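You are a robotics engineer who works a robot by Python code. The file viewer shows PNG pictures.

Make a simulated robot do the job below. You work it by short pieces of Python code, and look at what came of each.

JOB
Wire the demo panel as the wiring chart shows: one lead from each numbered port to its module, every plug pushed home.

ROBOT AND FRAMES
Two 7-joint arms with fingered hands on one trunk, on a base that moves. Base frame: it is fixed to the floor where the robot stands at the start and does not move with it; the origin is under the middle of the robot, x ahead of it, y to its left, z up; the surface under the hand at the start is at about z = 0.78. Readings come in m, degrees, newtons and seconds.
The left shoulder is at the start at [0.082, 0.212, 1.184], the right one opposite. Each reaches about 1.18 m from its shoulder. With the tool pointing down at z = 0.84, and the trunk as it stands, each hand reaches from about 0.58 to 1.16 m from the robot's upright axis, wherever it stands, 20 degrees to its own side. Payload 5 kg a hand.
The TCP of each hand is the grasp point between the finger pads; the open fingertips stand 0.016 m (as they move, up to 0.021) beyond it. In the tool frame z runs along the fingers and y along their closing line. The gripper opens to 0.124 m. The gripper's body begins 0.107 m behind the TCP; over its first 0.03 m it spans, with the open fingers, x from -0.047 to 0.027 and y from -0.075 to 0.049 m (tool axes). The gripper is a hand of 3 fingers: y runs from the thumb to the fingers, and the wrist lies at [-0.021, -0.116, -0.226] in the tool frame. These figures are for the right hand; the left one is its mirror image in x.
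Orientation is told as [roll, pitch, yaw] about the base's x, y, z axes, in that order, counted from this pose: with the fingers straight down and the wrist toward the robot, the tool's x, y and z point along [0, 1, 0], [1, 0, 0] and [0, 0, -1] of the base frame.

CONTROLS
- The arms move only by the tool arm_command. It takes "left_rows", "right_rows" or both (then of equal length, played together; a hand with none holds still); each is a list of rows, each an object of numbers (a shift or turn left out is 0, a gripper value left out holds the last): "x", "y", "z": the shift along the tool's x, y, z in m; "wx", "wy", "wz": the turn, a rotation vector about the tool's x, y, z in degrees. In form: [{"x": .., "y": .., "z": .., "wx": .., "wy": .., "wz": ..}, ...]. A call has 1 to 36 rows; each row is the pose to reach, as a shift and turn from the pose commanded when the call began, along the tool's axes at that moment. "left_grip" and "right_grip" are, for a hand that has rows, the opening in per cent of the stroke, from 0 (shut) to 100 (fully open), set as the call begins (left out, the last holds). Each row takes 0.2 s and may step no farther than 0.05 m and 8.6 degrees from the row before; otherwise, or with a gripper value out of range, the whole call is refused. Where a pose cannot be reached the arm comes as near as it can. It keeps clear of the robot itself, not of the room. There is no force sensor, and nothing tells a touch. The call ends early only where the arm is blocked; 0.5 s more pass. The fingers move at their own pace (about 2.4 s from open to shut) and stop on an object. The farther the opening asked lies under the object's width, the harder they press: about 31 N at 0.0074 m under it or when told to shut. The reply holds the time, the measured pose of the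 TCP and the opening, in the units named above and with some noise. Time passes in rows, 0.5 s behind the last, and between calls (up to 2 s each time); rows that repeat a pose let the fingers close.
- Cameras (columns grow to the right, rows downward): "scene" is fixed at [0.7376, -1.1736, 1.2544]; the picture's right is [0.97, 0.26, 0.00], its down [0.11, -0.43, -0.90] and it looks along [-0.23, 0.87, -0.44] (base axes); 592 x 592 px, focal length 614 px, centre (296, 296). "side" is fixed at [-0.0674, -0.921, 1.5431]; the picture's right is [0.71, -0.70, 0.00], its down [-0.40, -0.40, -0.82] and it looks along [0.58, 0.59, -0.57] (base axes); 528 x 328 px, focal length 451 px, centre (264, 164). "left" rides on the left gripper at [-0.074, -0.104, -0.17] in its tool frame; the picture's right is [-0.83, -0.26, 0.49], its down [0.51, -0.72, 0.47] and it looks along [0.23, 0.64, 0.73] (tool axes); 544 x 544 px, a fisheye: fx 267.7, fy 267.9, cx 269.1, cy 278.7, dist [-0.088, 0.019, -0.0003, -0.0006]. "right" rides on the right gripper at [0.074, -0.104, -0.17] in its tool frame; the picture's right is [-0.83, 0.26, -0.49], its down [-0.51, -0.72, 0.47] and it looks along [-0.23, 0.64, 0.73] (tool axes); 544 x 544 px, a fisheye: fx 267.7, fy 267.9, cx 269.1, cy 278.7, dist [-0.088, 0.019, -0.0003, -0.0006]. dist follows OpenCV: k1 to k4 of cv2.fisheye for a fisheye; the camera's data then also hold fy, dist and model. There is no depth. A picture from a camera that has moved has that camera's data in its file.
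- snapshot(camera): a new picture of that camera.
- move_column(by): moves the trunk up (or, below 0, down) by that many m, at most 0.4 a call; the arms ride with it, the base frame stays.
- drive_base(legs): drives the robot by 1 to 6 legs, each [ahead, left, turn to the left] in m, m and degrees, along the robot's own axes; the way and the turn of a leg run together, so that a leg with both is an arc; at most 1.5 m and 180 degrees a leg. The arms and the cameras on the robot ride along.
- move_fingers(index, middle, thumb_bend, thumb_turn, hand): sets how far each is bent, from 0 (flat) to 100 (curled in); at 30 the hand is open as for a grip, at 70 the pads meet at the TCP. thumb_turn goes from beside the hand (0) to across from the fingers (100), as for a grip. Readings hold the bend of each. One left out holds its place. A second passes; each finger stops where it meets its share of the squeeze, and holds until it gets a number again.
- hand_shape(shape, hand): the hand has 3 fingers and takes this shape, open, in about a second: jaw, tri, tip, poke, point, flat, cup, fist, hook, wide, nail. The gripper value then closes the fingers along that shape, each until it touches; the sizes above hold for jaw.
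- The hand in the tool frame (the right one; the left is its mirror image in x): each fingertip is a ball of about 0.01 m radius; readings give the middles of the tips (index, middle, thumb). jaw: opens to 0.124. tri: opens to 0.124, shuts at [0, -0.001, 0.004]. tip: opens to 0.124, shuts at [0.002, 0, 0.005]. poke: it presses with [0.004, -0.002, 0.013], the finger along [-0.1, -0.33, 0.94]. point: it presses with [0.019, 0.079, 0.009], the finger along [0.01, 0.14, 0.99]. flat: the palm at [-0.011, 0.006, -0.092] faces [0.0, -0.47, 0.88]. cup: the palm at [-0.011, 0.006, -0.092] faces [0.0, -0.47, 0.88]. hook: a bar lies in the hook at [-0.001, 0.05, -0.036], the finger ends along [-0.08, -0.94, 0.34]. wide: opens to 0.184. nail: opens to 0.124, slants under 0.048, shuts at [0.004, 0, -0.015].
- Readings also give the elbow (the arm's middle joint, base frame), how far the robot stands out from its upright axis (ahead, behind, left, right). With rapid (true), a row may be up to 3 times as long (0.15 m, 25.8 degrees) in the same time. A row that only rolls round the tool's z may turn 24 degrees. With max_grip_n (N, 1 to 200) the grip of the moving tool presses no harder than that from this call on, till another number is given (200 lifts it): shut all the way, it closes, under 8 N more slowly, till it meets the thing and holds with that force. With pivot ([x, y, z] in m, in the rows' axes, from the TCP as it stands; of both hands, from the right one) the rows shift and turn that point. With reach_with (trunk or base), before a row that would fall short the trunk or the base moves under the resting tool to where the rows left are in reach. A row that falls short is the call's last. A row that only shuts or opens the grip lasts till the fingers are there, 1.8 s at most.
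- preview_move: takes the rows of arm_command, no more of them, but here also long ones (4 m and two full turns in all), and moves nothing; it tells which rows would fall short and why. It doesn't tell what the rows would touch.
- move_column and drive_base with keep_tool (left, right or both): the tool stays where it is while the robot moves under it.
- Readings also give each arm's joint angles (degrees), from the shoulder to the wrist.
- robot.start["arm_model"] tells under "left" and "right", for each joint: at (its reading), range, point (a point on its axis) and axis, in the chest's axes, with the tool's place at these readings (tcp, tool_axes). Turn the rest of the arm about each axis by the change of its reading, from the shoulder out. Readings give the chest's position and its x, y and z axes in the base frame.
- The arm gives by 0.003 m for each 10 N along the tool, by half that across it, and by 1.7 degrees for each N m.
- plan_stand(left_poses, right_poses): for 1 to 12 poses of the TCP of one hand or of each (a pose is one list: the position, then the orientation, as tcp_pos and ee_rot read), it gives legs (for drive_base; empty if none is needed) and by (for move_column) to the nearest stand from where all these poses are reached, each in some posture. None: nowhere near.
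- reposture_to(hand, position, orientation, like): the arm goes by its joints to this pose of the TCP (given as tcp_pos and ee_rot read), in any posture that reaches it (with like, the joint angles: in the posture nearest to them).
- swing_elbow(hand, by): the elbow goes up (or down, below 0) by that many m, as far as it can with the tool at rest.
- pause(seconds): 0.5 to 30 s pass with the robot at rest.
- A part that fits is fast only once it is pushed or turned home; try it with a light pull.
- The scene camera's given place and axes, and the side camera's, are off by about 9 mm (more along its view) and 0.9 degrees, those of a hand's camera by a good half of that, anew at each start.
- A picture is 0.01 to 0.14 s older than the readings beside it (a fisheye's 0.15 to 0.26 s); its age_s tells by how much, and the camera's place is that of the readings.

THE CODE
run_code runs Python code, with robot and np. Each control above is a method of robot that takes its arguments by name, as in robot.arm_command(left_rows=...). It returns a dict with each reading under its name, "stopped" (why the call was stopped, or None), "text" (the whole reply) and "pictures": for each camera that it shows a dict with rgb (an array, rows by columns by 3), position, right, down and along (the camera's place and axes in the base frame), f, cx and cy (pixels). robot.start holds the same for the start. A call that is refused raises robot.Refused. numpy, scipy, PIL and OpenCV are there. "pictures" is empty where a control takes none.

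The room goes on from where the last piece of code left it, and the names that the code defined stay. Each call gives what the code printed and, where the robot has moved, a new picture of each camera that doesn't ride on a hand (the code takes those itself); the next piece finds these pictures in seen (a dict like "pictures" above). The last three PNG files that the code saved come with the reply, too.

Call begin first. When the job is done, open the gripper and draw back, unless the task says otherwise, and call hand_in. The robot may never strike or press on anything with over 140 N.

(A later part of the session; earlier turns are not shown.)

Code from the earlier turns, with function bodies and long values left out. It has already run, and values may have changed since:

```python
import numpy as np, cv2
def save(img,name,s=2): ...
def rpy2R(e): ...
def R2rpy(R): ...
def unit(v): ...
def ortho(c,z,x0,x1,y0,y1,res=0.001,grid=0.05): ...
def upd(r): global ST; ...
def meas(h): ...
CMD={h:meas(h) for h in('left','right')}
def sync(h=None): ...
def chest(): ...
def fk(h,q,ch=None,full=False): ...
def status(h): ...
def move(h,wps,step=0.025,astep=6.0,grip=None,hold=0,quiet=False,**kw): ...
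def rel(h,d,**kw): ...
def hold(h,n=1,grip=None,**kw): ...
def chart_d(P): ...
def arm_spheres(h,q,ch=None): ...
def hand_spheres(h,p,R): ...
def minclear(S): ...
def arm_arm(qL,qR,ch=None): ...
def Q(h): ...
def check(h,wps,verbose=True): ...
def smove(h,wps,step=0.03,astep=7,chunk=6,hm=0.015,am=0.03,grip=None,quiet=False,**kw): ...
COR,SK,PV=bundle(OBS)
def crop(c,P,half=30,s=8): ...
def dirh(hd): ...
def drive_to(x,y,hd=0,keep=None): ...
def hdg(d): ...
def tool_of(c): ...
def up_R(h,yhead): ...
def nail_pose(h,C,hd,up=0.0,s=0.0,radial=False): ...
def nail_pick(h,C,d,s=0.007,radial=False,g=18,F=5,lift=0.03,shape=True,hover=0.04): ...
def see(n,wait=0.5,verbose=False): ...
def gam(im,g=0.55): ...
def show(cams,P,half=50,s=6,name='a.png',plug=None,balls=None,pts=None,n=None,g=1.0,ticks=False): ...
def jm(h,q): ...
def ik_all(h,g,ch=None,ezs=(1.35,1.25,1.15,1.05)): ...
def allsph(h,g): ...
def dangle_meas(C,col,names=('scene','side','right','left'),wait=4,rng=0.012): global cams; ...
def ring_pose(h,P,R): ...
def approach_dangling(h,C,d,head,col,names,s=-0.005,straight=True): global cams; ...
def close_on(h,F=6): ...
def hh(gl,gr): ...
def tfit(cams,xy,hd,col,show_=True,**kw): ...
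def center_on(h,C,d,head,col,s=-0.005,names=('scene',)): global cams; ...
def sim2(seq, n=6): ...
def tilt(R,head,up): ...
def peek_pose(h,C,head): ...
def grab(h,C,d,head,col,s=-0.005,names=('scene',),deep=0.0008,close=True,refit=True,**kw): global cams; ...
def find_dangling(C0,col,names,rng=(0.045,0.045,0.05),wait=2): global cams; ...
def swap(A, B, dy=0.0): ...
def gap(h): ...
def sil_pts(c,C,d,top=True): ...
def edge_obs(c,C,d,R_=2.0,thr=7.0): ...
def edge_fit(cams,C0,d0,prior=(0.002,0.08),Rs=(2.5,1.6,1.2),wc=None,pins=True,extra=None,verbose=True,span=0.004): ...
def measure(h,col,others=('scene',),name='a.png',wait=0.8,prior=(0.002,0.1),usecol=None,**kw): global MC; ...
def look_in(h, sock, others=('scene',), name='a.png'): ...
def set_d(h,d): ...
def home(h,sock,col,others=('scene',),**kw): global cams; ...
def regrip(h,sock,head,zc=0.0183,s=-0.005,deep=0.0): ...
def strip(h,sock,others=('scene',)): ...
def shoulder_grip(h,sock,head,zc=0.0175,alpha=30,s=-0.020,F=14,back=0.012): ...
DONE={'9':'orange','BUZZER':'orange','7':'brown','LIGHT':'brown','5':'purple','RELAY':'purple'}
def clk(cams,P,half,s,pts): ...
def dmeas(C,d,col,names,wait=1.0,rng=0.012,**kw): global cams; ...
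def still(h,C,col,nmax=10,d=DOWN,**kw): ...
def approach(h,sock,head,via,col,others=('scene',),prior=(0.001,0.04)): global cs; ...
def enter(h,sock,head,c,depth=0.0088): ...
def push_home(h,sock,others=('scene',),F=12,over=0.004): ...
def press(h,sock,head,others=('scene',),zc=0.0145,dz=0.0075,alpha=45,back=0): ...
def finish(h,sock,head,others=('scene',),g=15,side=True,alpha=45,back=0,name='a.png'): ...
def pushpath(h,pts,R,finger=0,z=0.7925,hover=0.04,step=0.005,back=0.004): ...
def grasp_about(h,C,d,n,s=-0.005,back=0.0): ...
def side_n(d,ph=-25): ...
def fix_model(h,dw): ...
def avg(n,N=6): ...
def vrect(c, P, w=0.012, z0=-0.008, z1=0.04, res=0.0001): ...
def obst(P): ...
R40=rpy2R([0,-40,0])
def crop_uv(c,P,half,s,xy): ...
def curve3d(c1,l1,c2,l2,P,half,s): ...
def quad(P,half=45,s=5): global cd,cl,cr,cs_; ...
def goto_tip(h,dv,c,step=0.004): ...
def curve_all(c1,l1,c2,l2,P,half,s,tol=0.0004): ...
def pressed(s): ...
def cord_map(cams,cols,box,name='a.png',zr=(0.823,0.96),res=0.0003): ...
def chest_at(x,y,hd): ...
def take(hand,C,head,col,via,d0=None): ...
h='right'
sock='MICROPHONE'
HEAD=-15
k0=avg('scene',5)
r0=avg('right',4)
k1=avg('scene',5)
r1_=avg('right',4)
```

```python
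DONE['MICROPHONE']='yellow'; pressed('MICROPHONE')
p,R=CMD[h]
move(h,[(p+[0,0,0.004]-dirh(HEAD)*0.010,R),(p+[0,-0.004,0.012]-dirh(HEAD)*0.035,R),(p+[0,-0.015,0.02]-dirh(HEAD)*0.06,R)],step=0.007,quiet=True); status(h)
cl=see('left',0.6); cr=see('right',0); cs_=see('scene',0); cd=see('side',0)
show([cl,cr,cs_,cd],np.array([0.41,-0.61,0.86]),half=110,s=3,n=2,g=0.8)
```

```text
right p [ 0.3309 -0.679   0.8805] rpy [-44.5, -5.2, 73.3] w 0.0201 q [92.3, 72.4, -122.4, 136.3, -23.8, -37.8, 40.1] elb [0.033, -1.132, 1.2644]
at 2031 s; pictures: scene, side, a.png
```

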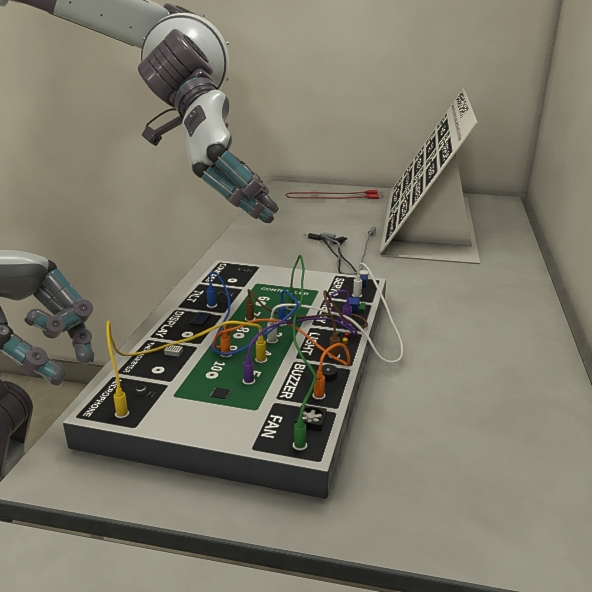

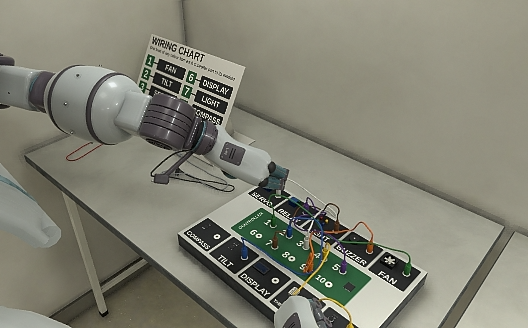

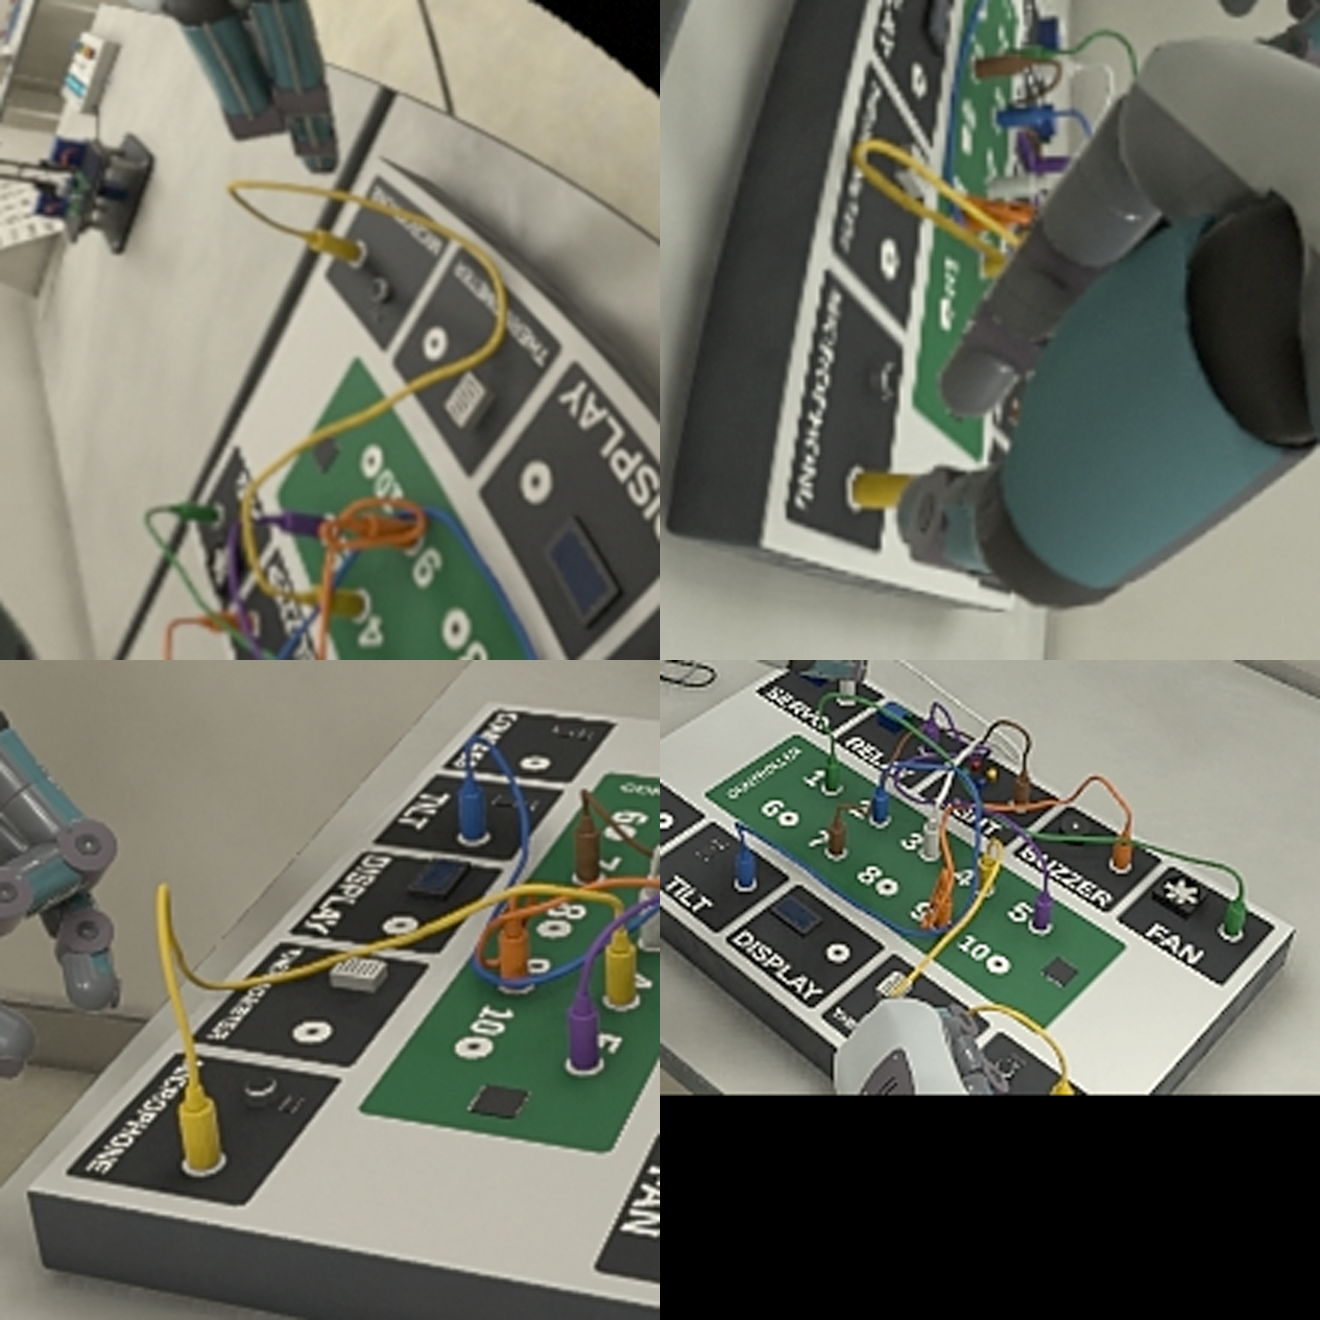

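```python
p,R=CMD['right']
ok=smove('right',[(p+[0.005,-0.01,0.07],R),(np.array([0.42,-0.72,1.02]),R)],step=0.02,quiet=True); print(ok)
cl=see('left',0.6); cr=see('right',0); cs_=see('scene',0); cd=see('side',0)
CM=cord_map([cl,cr,cs_],['yellow','purple','orange'],((0.31,0.60),(-0.76,-0.44)),zr=(0.823,0.97),res=0.0004)
```

```text
True
at 2034 s; pictures: scene, side, a.png
```

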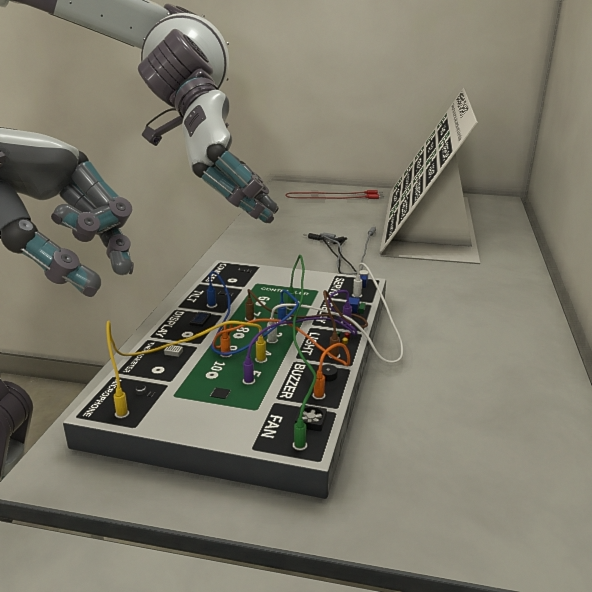

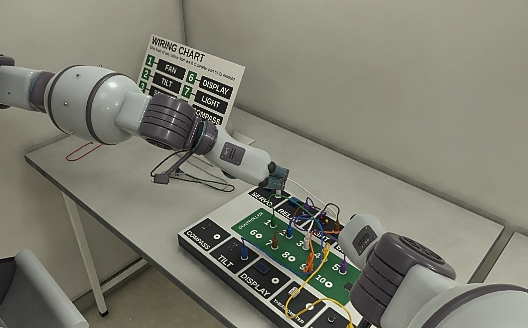

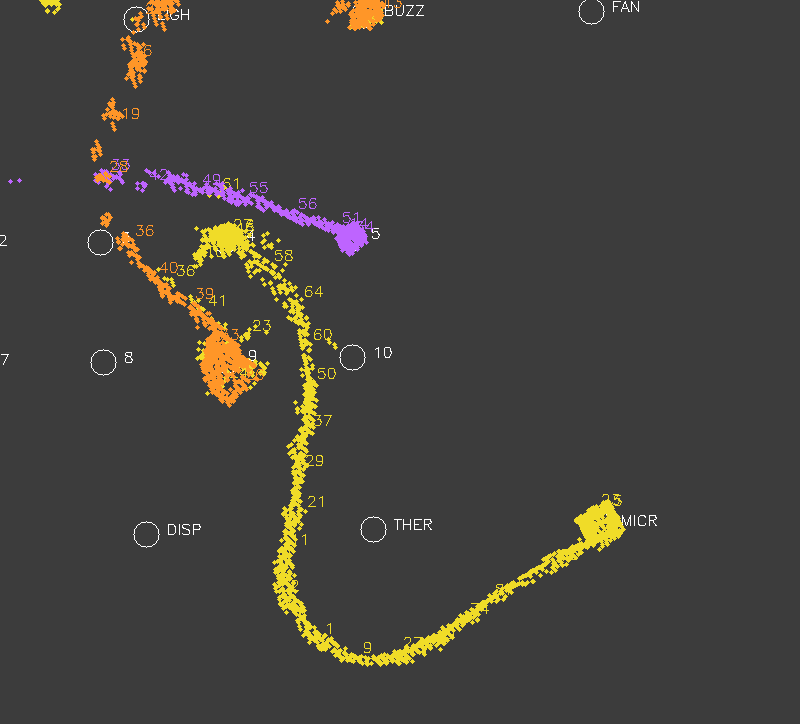

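```python
p,R=CMD['right']; smove('right',[(np.array([0.50,-0.72,1.05]),R)],step=0.03,quiet=True)
nrm=unit(np.array([-0.826,-0.078,0.563])); F0=np.array([0.563,0.18,0.781])
print(chart_d(np.array([[0.548,0.37,0.79],[0.52,0.33,0.79],[0.563,0.18,0.79],[0.575,0.05,0.79]])), obst(np.array([[0.5,0.40,0.85]]))['lwall'])
P0=np.array([0.505,0.330,0.7925])
for yh in (20,35,50,65):
    Rp=up_R('left',yh); p=P0+[0,0,0.004]
    S=hand_spheres('left',p,Rp); r=check('left',[(np.array([0.45,0.0,1.0]),Rp),(p+[-0.03,-0.02,0.08],Rp),(p,Rp)],verbose=False)
    print(yh,((S[:,:3]-F0)@nrm-S[:,3]).round(3),(0.42-S[:,1]-S[:,3]).min().round(3),r,jm('left',r['q']))
```

```text
[0.0234 0.0496 0.022  0.0195] [0.046]
20 [0.214 0.164 0.111 0.07  0.18  0.096 0.028 0.003 0.087] 0.046 {'hand': (0.022, 'chart'), 'arm': (0.076, 'lwall'), 'aa': 0.202, 'ok': True, 'q': array([ 55.,  70., -55.,  61.,  76., -32.,  11.])} 59.0
35 [0.209 0.162 0.11  0.071 0.157 0.091 0.033 0.008 0.084] 0.036 {'hand': (0.026, 'chart'), 'arm': (0.102, 'lwall'), 'aa': 0.2, 'ok': True, 'q': array([ 51.,  69., -48.,  64.,  55., -39.,  40.])} 62.0
50 [0.197 0.156 0.108 0.074 0.131 0.085 0.039 0.015 0.079] 0.028 {'hand': (0.034, 'chart'), 'arm': (0.123, 'lwall'), 'aa': 0.197, 'ok': True, 'q': array([ 47.,  65., -39.,  66.,  41., -51.,  57.])} 64.0
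65 [0.18  0.146 0.104 0.076 0.103 0.078 0.048 0.024 0.072] 0.02 {'hand': (0.036, 'table'), 'arm': (0.145, 'lwall'), 'aa': 0.195, 'ok': True, 'q': array([ 44.,  58., -27.,  65.,  29., -64.,  67.])} 51.0
at 2035 s; pictures: scene, side
```

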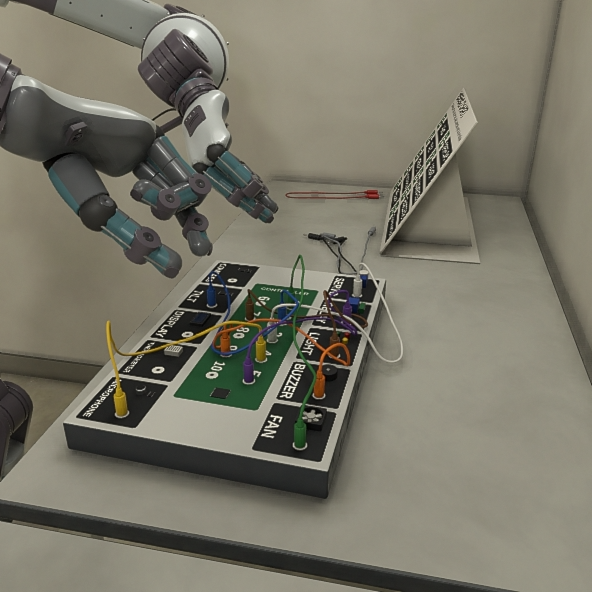

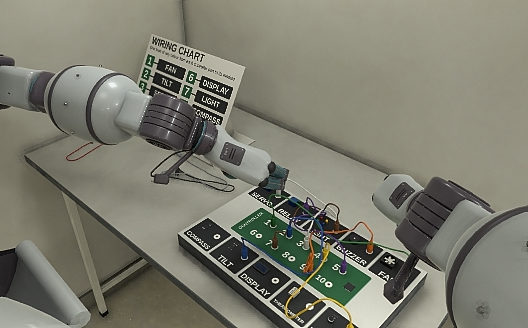

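```python
Rp=up_R('left',45)
wp=[(np.array([0.46,-0.20,1.03]),rpy2R([20,-5,-30])),(np.array([0.45,0.05,1.0]),rpy2R([0,0,20])),(np.array([0.49,0.33,0.90]),Rp)]
print(check('left',wp,verbose=False))
ok=smove('left',wp,step=0.03,quiet=True); print(ok)
c=see('left',0.6); cd=see('side',0)
save(c['rgb'],'b.png',2)
save(gam(ortho(c,0.784,0.36,0.62,0.18,0.46,res=0.0004,grid=0.02),0.7),'c.png',1)
R1,dR1=tfit([c,cd],(0.516,0.314),12,'red'); R2,dR2=tfit([c,cd],(0.508,0.35),12,'red',show_=False)
```

```text
{'hand': (0.057, 'lwall'), 'arm': (0.104, 'lwall'), 'aa': 0.2, 'ok': True, 'q': array([ 62.,  78., -59.,  76.,  53., -50.,  57.])}
True
red C [0.5151 0.3124 0.7866] hd 14.1
red C [0.5064 0.3474 0.7866] hd 14.2
at 2044 s; pictures: scene, side, b.png, c.png, a.png
```

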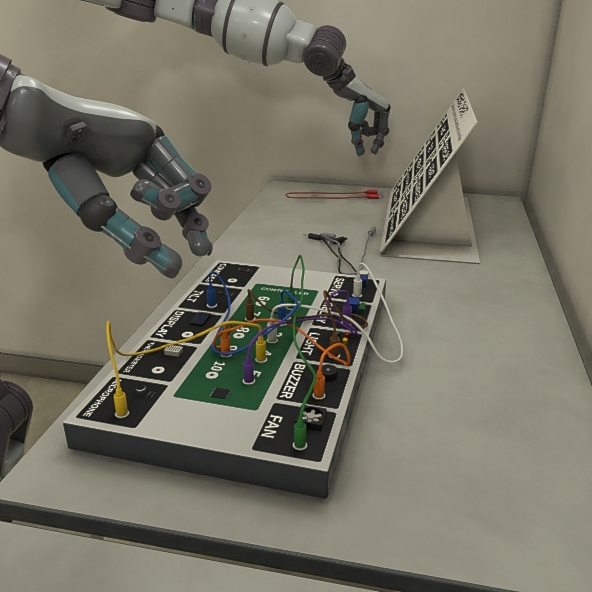

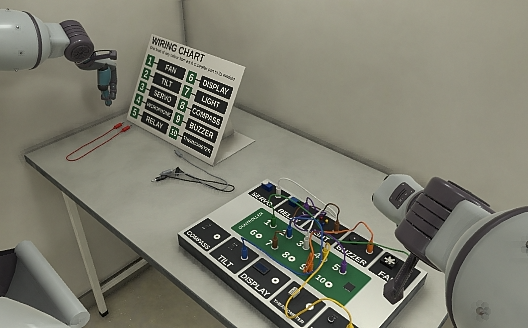

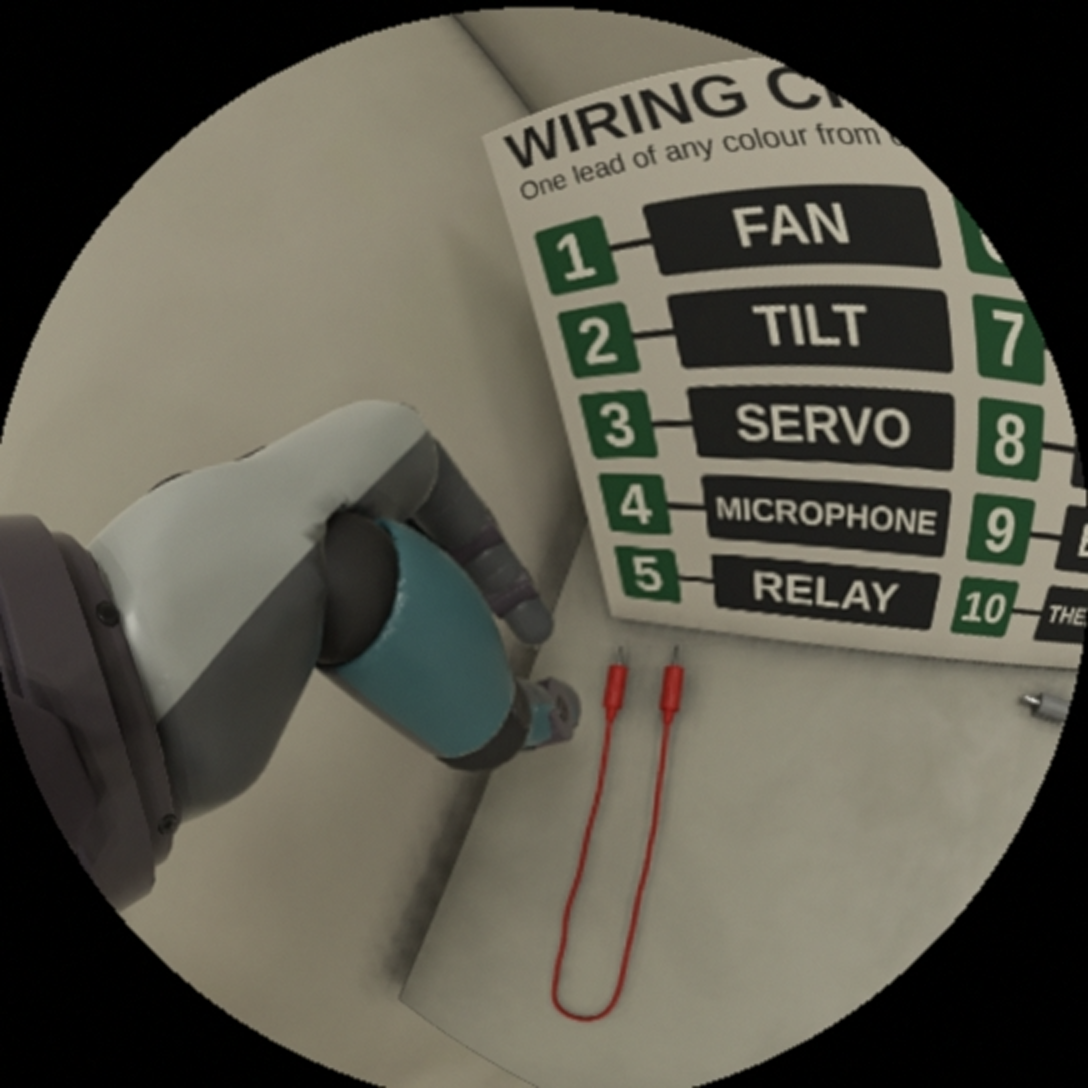

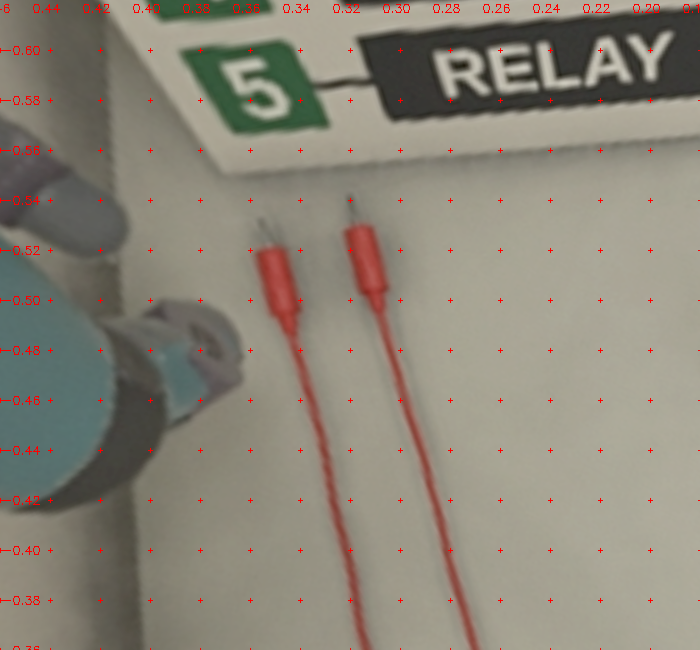

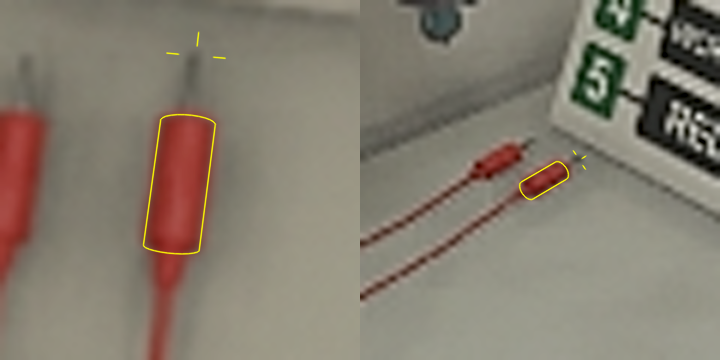

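```python
upd(robot.hand_shape(shape='poke',hand='left'))
P0=(R1+R2)/2
pts=[P0,P0+[0.006,-0.04,0],P0+[0.004,-0.076,0],P0+[-0.001,-0.102,0],P0+[-0.012,-0.135,0],P0+[-0.025,-0.16,0]]
r=pushpath('left',pts,Rp,finger=0,z=0.7925); print(r)
rel('left',[-0.02,0.07,0.06],step=0.02,quiet=True)
c=see('left',0.6)
save(gam(ortho(c,0.784,0.22,0.62,0.02,0.42,res=0.0005),0.7),'a.png',1)
```

```text
True
at 2061 s; pictures: scene, side, a.png
```

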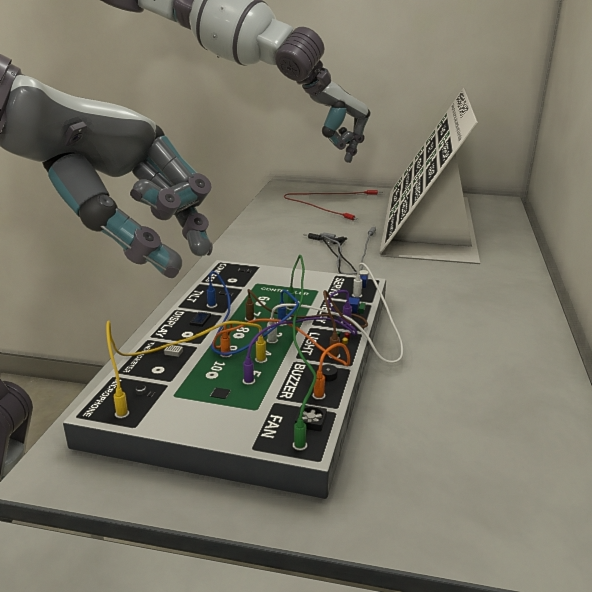

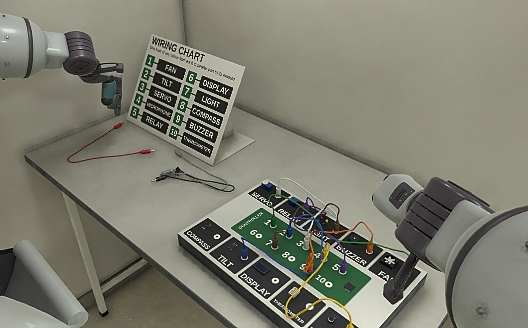

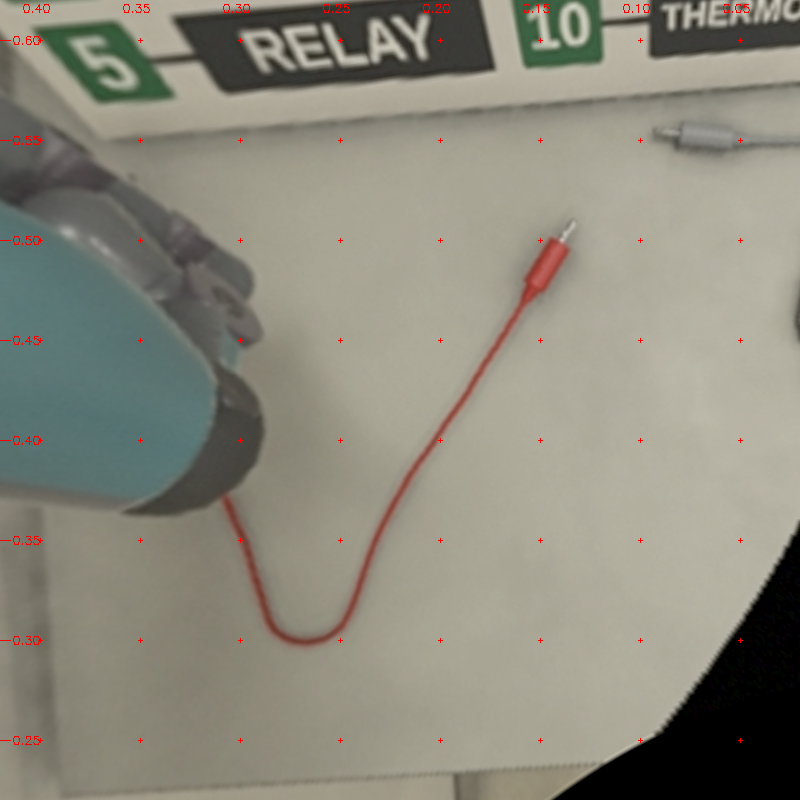

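```python
R1,dR1=tfit([c,see('side',0)],(0.488,0.147),-32,'red',show_=False)
gl=(np.array([0.36,-0.14,1.50]),rpy2R([0,-50,-20]))
wp=[(np.array([0.42,0.10,1.10]),rpy2R([0,-20,0])),gl]
ok=smove('left',wp,step=0.035,quiet=True); print(ok)
upd(robot.hand_shape(shape='tip',hand='left')); hold('left',2,17,max_grip_n=6)
cl_=[minclear(arm_spheres(hh_,Q(hh_),chest_at(*st))) for hh_ in ('left','right') for st in ((-0.16,-0.39,30),(-0.166,-0.43,15))]; print(cl_)
if ok and min(x[0] for x in cl_)>0.06:
    drive_to(-0.16,-0.39,30)
    A='right';B='left';col='red'
    gh=nail_pose(A,R1,hdg(dR1),up=0.07,s=0.004); g=nail_pose(A,R1,hdg(dR1),s=0.004)
    S=hand_spheres(A,*g); print('chart',((S[:,:3]-F0)@nrm-S[:,3]).min())
    wp=[(np.array([0.48,-0.05,1.0]),rpy2R([-10,-3,65])),gh]
    print(check(A,wp+[g],verbose=False))
    ok=smove(A,wp,step=0.03,quiet=True); print(ok)
    upd(robot.hand_shape(shape='nail',hand=A)); hold(A,2,17,max_grip_n=5); status(A)
    cr=see('right',0.6); save(cr['rgb'],'b.png',2)
    C1,d1=tfit([cr],R1[:2],hdg(dR1),'red')
```

```text
red C [0.4865 0.1467 0.7866] hd -32.0
True
[(0.179, 'lwall'), (0.155, 'lwall'), (0.312, 'panel'), (0.221, 'mini')]
base [-0.1574, -0.3908, 30.4] None
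chart 0.027217957630501017
{'hand': (0.013, 'table'), 'arm': (0.163, 'table'), 'aa': 0.397, 'ok': True, 'q': array([  91.,   10., -107.,   65.,   49.,  -40.,   58.])}
True
right p [0.4952 0.1421 0.8443] rpy [0.1, -0.2, 53.1] w 0.0216 q [95.7, 12.6, -104.9, 71.4, 51.6, -44.2, 57.2] elb [0.4168, -0.3791, 1.2247]
red C [0.4865 0.1486 0.7866] hd -31.8
at 2085 s; pictures: scene, side, b.png, a.png
```

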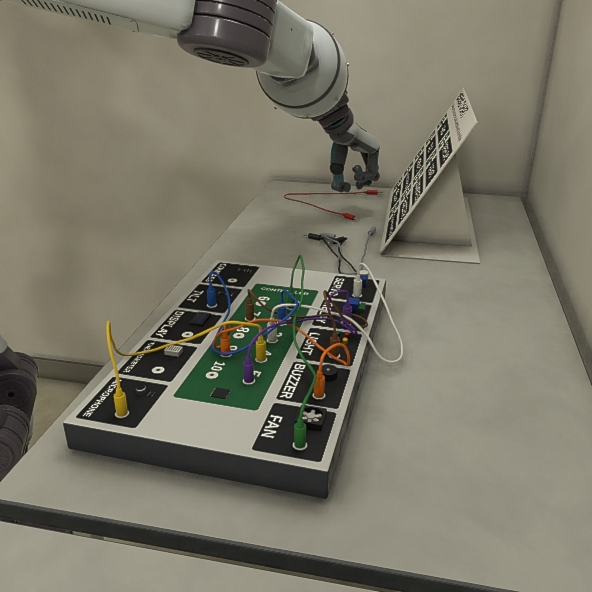

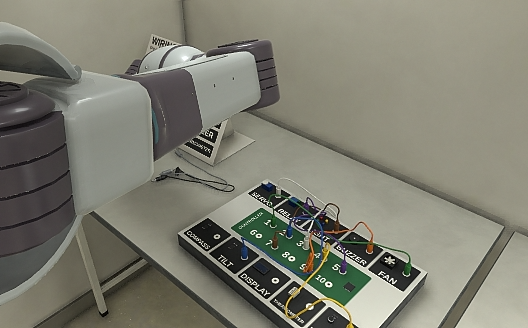

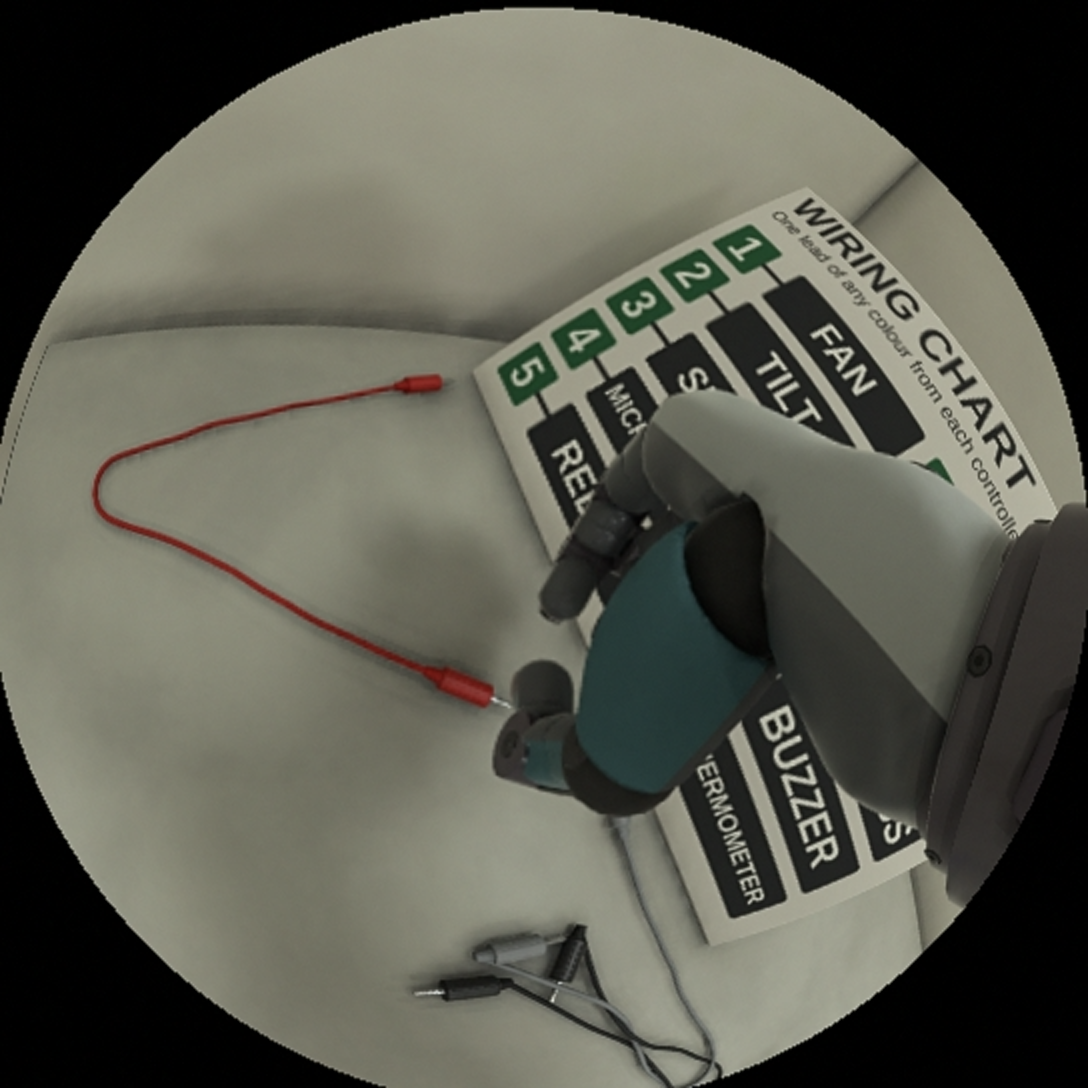

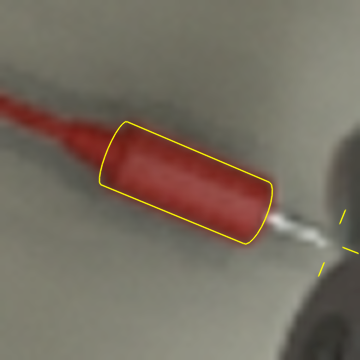

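```python
off=meas(A)[0]-tool_of(cr)[0]
r=nail_pick(A,C1+off*[1,1,0],d1,s=0.004,g=17,shape=False); print(r,gap(A))
if r and gap(A)>0.024:
    wp=[(np.array([0.46,0.15,0.92]),rpy2R([0,-5,50])),(np.array([0.46,0.14,1.10]),rpy2R([0,-20,42])),(np.array([0.46,0.11,1.24]),rpy2R([0,-30,35]))]
    print(check(A,wp,verbose=False))
    ok=smove(A,wp,step=0.015,quiet=True); print(ok,gap(A))
```

```text
right p [0.4949 0.1432 0.8158] rpy [0.1, -0.1, 53.1] w 0.0216 q [93.9, 11.4, -105.8, 68.4, 50.9, -42.1, 57.1] elb [0.4095, -0.3711, 1.2078]
   arm (0.205, 'table') hand (0.055, 'table') aa 0.399
tips z [0.7902 0.7929] mid-C [ 2.5368 -1.0624  4.9554]
nail 0.0072 [74.0, 99.0, 50.0, 100.0] [[0.0064, 0.0121, -0.0145], [-0.0135, -0.0037, -0.0675], [0.003, -0.0155, -0.0168]]
nail 0.007 [74.0, 100.0, 50.0, 100.0] [[0.0064, 0.0121, -0.0145], [-0.0128, -0.0035, -0.0694], [0.003, -0.0155, -0.0168]]
True 0.0276
{'hand': (0.067, 'table'), 'arm': (0.212, 'panel'), 'aa': 0.229, 'ok': True, 'q': array([116.,  22., -94., 106.,  30., -79.,  88.])}
True 0.0262
at 2099 s; pictures: scene, side
```

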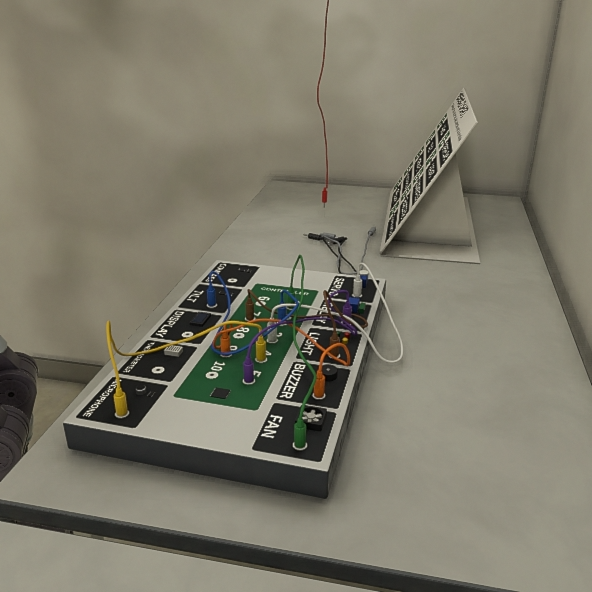

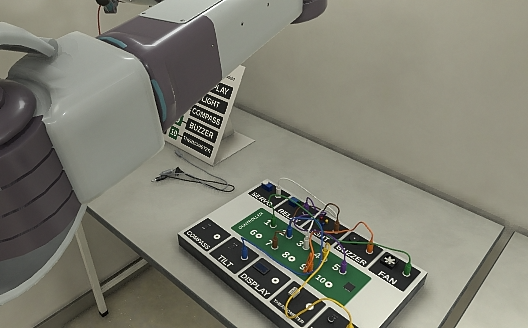

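```python
wp=[(np.array([0.51,0.05,1.34]),rpy2R([0,-36,32])),(np.array([0.60,-0.05,1.44]),rpy2R([0,-40,30]))]
ok=smove(A,wp,step=0.015,quiet=True); print(ok,gap(A))
if ok:
    drive_to(-0.172,-0.474,0); print(gap(A))
    ok=smove(A,[(np.array([0.68,-0.56,1.42]),R40)],step=0.012,quiet=True); print(ok)
    C,sc=find_dangling(np.array([0.68,-0.51,0.99]),col,('scene','side','right'))
    if sc>0.45: r=take(B,C,10,col,[[0.47,-0.15,1.18]])
print(gap(A))
```

```text
True 0.0262
base [-0.1784, -0.4731, -0.5] None
0.0262
True
found [ 0.671 -0.498  0.997] 0.47
found [ 0.68  -0.498  0.995] 0.81
C [ 0.6788 -0.4984  0.9933] d [-0.   -0.01 -1.  ] nr [1, None]
C [ 0.6788 -0.4984  0.9933] d [-0.   -0.01 -1.  ] nr [1, None]
C [ 0.6788 -0.4984  0.9933] d [-0.   -0.01 -1.  ] nr [1, None]
[ 0.6788 -0.4984  0.9933] [-0.0018 -0.0075 -1.    ] True 0.8066963579656977
!! stopped: None err 0.0273 0.4
time_s: 2128.6
left_tcp_pos: [0.6253, -0.5043, 1.0265]
left_ee_rot: [44.8, -5.3, -78.5]
left_width: 0.0235
left_shape: tip
left_bend: [60.0, 93.0, 62.0, 100.0]
left_fingertips: [[-0.0021, 0.0227, 0.0048], [0.0136, -0.0036, -0.0563], [0.0005, -0.0243, 0.0044]]
left_joint angles: [-66.4, 146.7, 65.0, 104.3, 22.8, -30.4, 27.3]
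left_elbow: [0.2863, -0.0304, 1.3592]
left hand out of reach, approached as far as the arm can: row 3 (row 3: joint 1, 2 at its end (1 is at the shoulder); short by 0.014 m and 0.0 degrees)
right_tcp_pos: [0.6802, -0.5575, 1.4206]
right_ee_rot: [0.0, -40.0, 0.3]
right_width
left p [ 0.6253 -0.5043  1.0265] rpy [44.8, -5.3, -78.5] w 0.0235 q [-66.4, 146.7, 65.0, 104.3, 22.8, -30.4, 27.3] elb [0.2863, -0.0304, 1.3592]
False 0.047
edges [('le', 0, 0), ('sc', 3, 2)] pins [] moved [-0.1 -0.3 -0.9] tip [-0.4 -0.6 -1.3]
IH (array([-0.0113, -0.0044,  0.0095]), array([0.2627, 0.4496, 0.8537])) tip change mm [29.  11.7 -4.9] nr [1, None] d [ 0.87  -0.32  -0.376] gap 0.047
0.0262
at 2129 s; pictures: scene, side, a.png
```

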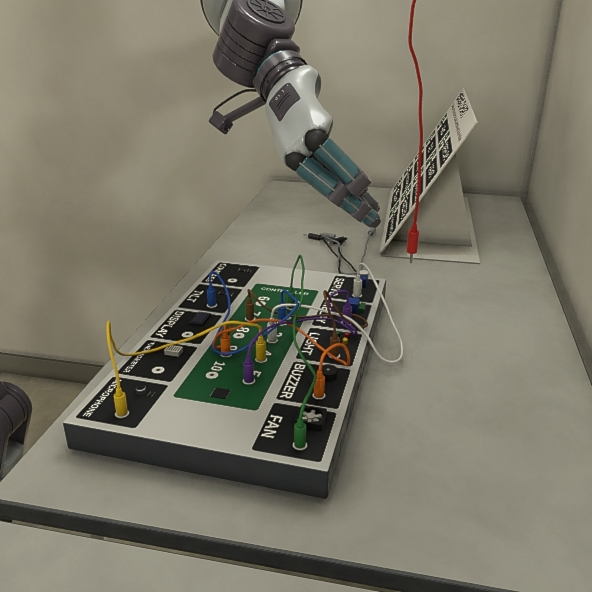

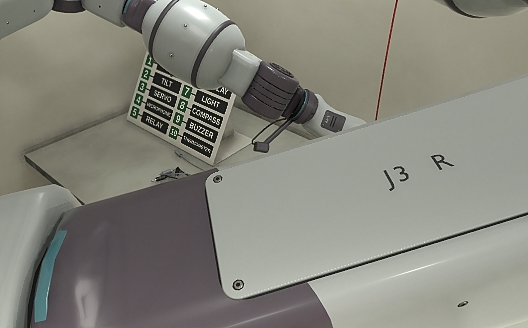

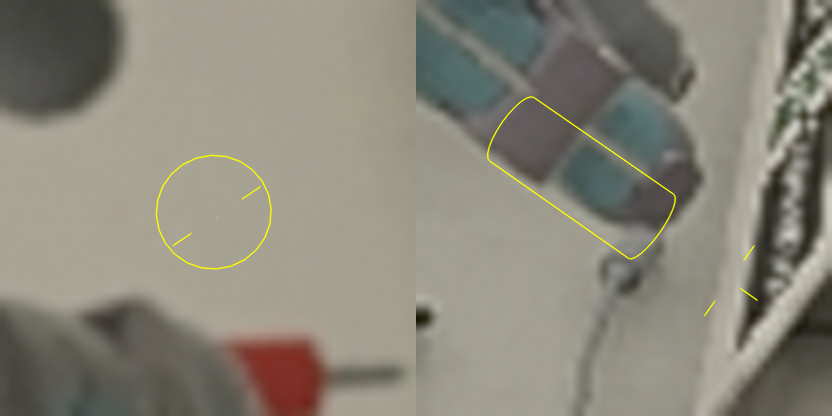

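```python
sync('left'); p,R=CMD['left']
wp=[(p+[-0.05,0.06,0.03],R),(np.array([0.47,-0.15,1.15]),R)]
print(check('left',wp,verbose=False))
ok=smove('left',wp,step=0.03,quiet=True); print(ok); status('left')
g=(np.array([0.48,-0.17,1.15]),R)
for e,q in ik_all('left',g): print(e,q.round(0),jm('left',q))
```

```text
{'hand': (0.205, 'panel'), 'arm': (0.19, 'lwall'), 'aa': 0.222, 'ok': False, 'q': array([ -1., 118.,   1., 126.,  50.,  -0.,  -2.])}
True
left p [ 0.4689 -0.1497  1.1496] rpy [44.9, -5.2, -78.4] w 0.0237 q [-0.5, 118.1, 0.7, 126.0, 44.1, -0.2, 3.9] elb [-0.0254, 0.1579, 1.5297]
1.35 [ 130.   82. -116.  126.   79.  -27.  -42.] 18.191737289375695
1.35 [ 130.   82. -116.  126. -101.   27.  138.] 18.178424869615824
1.25 [ 55.  78. -34. 126.  78. -40. -47.] 18.18247905311945
1.25 [  55.   78.  -34.  126. -102.   40.  133.] 18.168763066224088
1.15 [ 39.  66. -10. 126.  75. -53. -51.] 18.178185031898593
1.15 [  39.   66.  -10.  126. -105.   53.  129.] 18.168014582447128
1.05 [ 36.  51.   1. 126.  70. -69. -57.] 18.16794723715101
1.05 [  36.   51.    1.  126. -110.   69.  123.] 18.145846970150984
at 2133 s; pictures: scene, side
```

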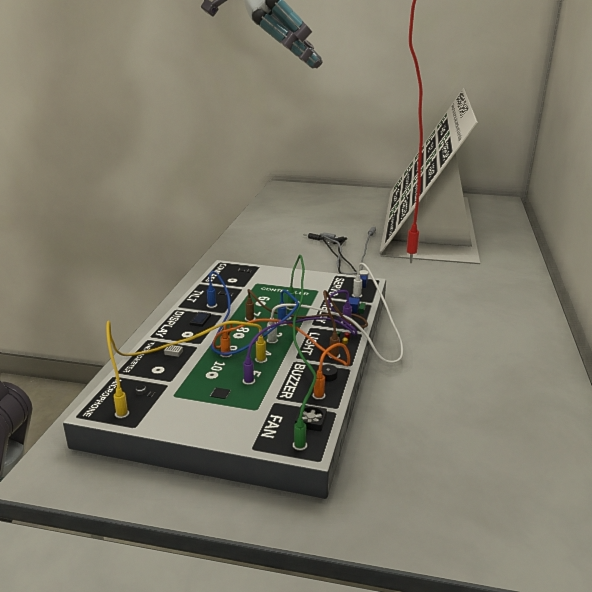

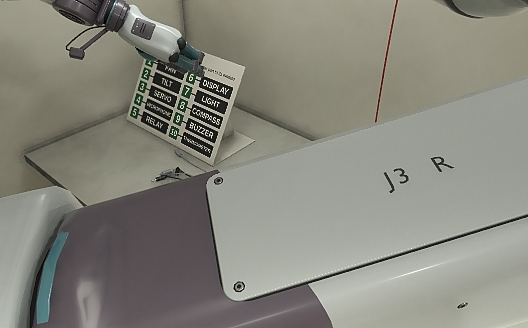

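```python
r=upd(robot.swing_elbow(hand='left',by=-0.29)); print(r['stopped']); sync('left'); status('left')
```

```text
None
left p [ 0.4706 -0.152   1.1547] rpy [45.2, -5.8, -78.5] w 0.0237 q [-38.1, 94.8, 53.9, 126.4, 84.4, -26.4, -47.5] elb [-0.0554, 0.2113, 1.3436]
at 2138 s; pictures: scene, side
```

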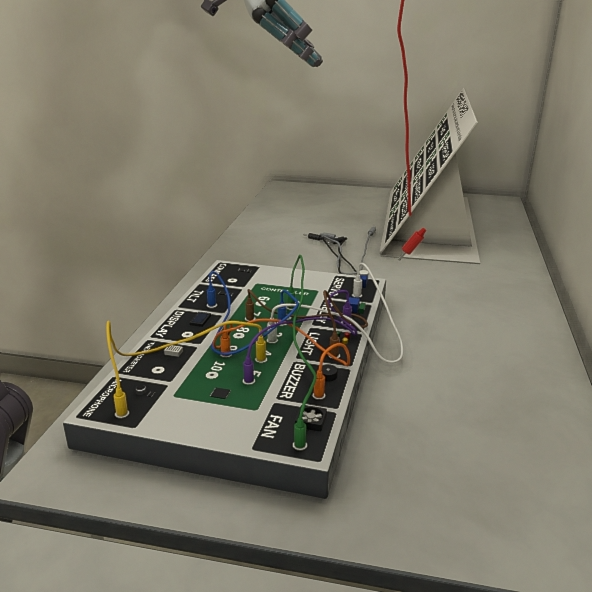

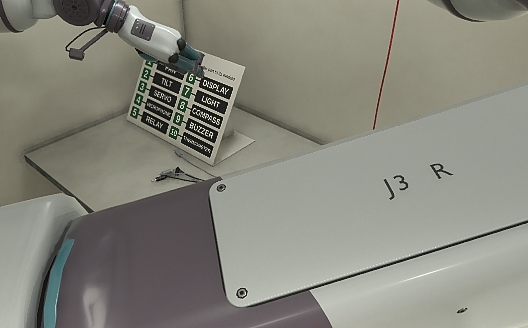

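```python
status('right'); print(gap('right'), chest()[0])
ims=[]
for i in range(4):
    k=see('scene',0.7); ims.append(crop(k,np.array([0.68,-0.5,1.01]),50,4)[0])
cr=see('right',0); 
save(np.hstack(ims),'a.png',1); save(cr['rgb'],'b.png',1.5)
```

```text
right p [ 0.6796 -0.5582  1.4245] rpy [0.1, -40.6, 0.2] w 0.0062 q [127.0, 39.4, -89.7, 104.7, 34.0, -68.6, 76.2] elb [0.2338, -0.9659, 1.4489]
0.0262 [-0.1488 -0.4744  1.3299]
at 2143 s; pictures: scene, side, a.png, b.png
```

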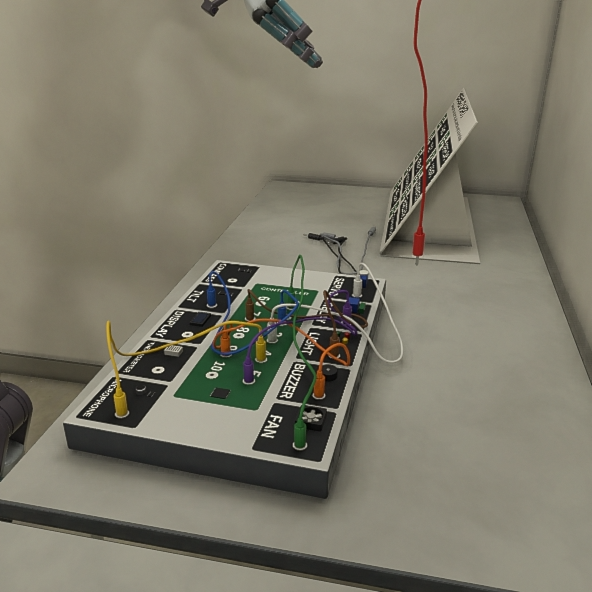

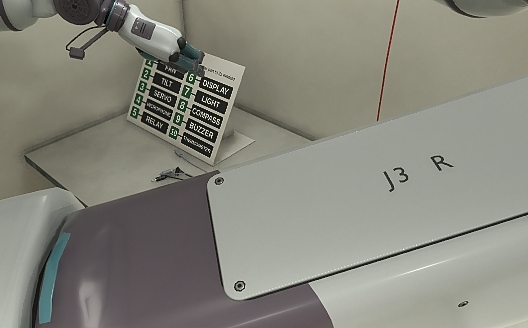

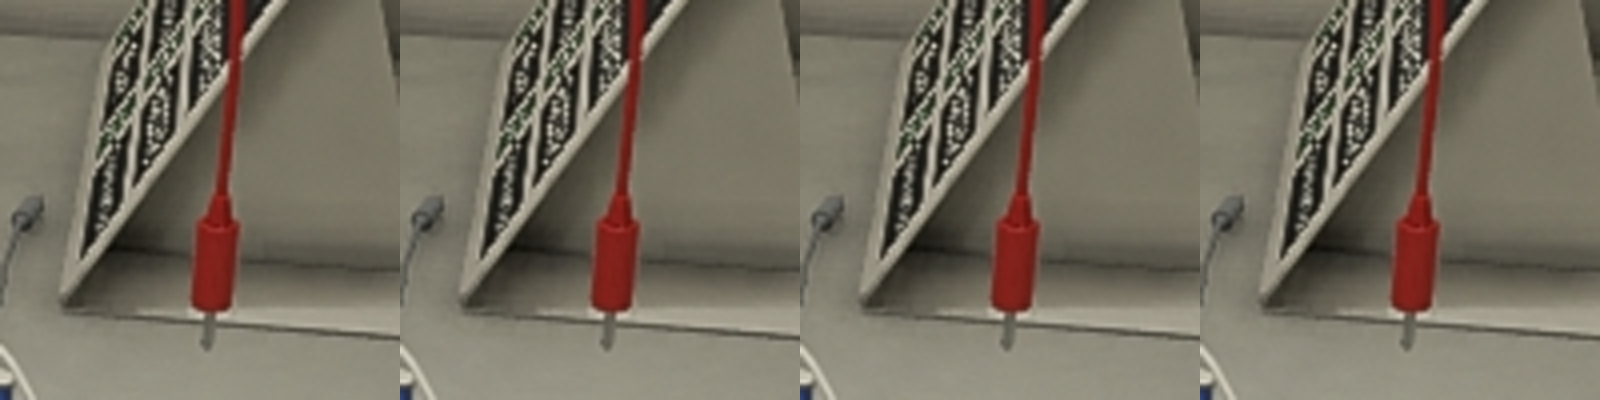

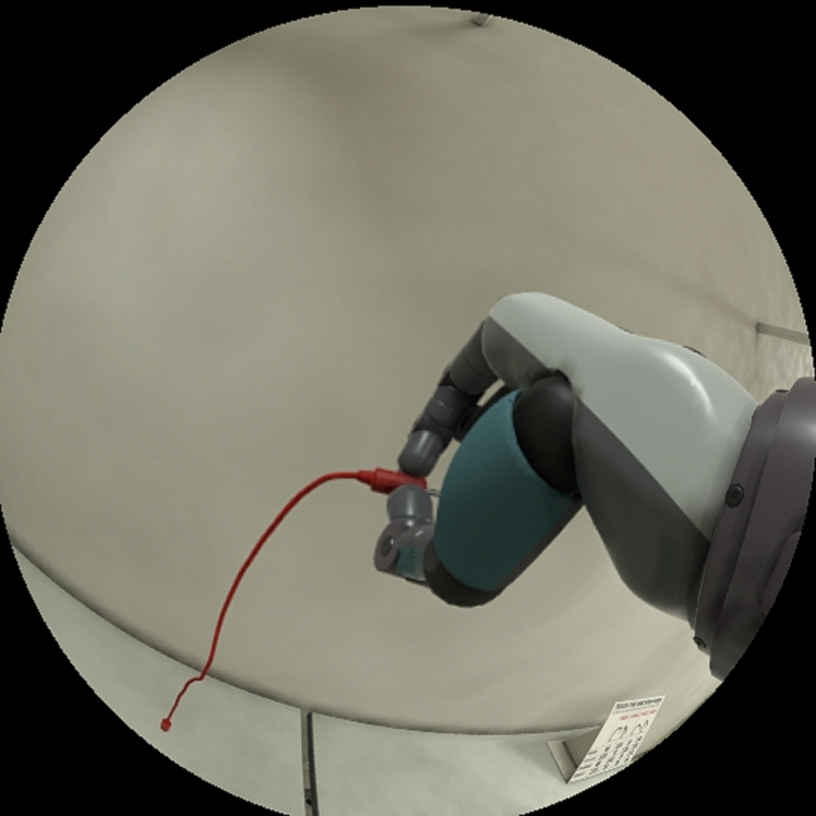

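```python
p,R=CMD['left']
cands=[q for e,q in ik_all('left',(p,R),None,(1.25,)) if q[5]<0]; qg=cands[0]; print(qg.round(0))
q0=Q('left'); ch=chest()
for t in np.linspace(0,1,6):
    q=q0+(qg-q0)*t; print(fk('left',q,ch)[0].round(3),minclear(arm_spheres('left',q,ch)),round(arm_arm(q,Q('right'),ch),3))
r=upd(robot.reposture_to(hand='left',position=[float(x) for x in p],orientation=[float(x) for x in R2rpy(R)],like=[float(x) for x in qg])); print(r['stopped']); sync('left'); status('left'); print(gap('right'))
```

```text
[ 43.  80. -21. 126.  81. -39. -50.]
[ 0.471 -0.15   1.151] (0.142, 'lwall') 0.347
[ 0.465 -0.118  1.155] (0.138, 'lwall') 0.367
[ 0.46  -0.101  1.155] (0.136, 'lwall') 0.38
[ 0.459 -0.102  1.153] (0.137, 'lwall') 0.381
[ 0.463 -0.12   1.152] (0.141, 'lwall') 0.368
[ 0.471 -0.152  1.155] (0.148, 'lwall') 0.344
None
left p [ 0.4699 -0.1517  1.1557] rpy [45.0, -5.7, -78.5] w 0.0237 q [42.3, 79.0, -20.1, 126.1, 81.5, -40.0, -50.8] elb [-0.0526, 0.204, 1.2466]
0.0262
at 2148 s; pictures: scene, side
```

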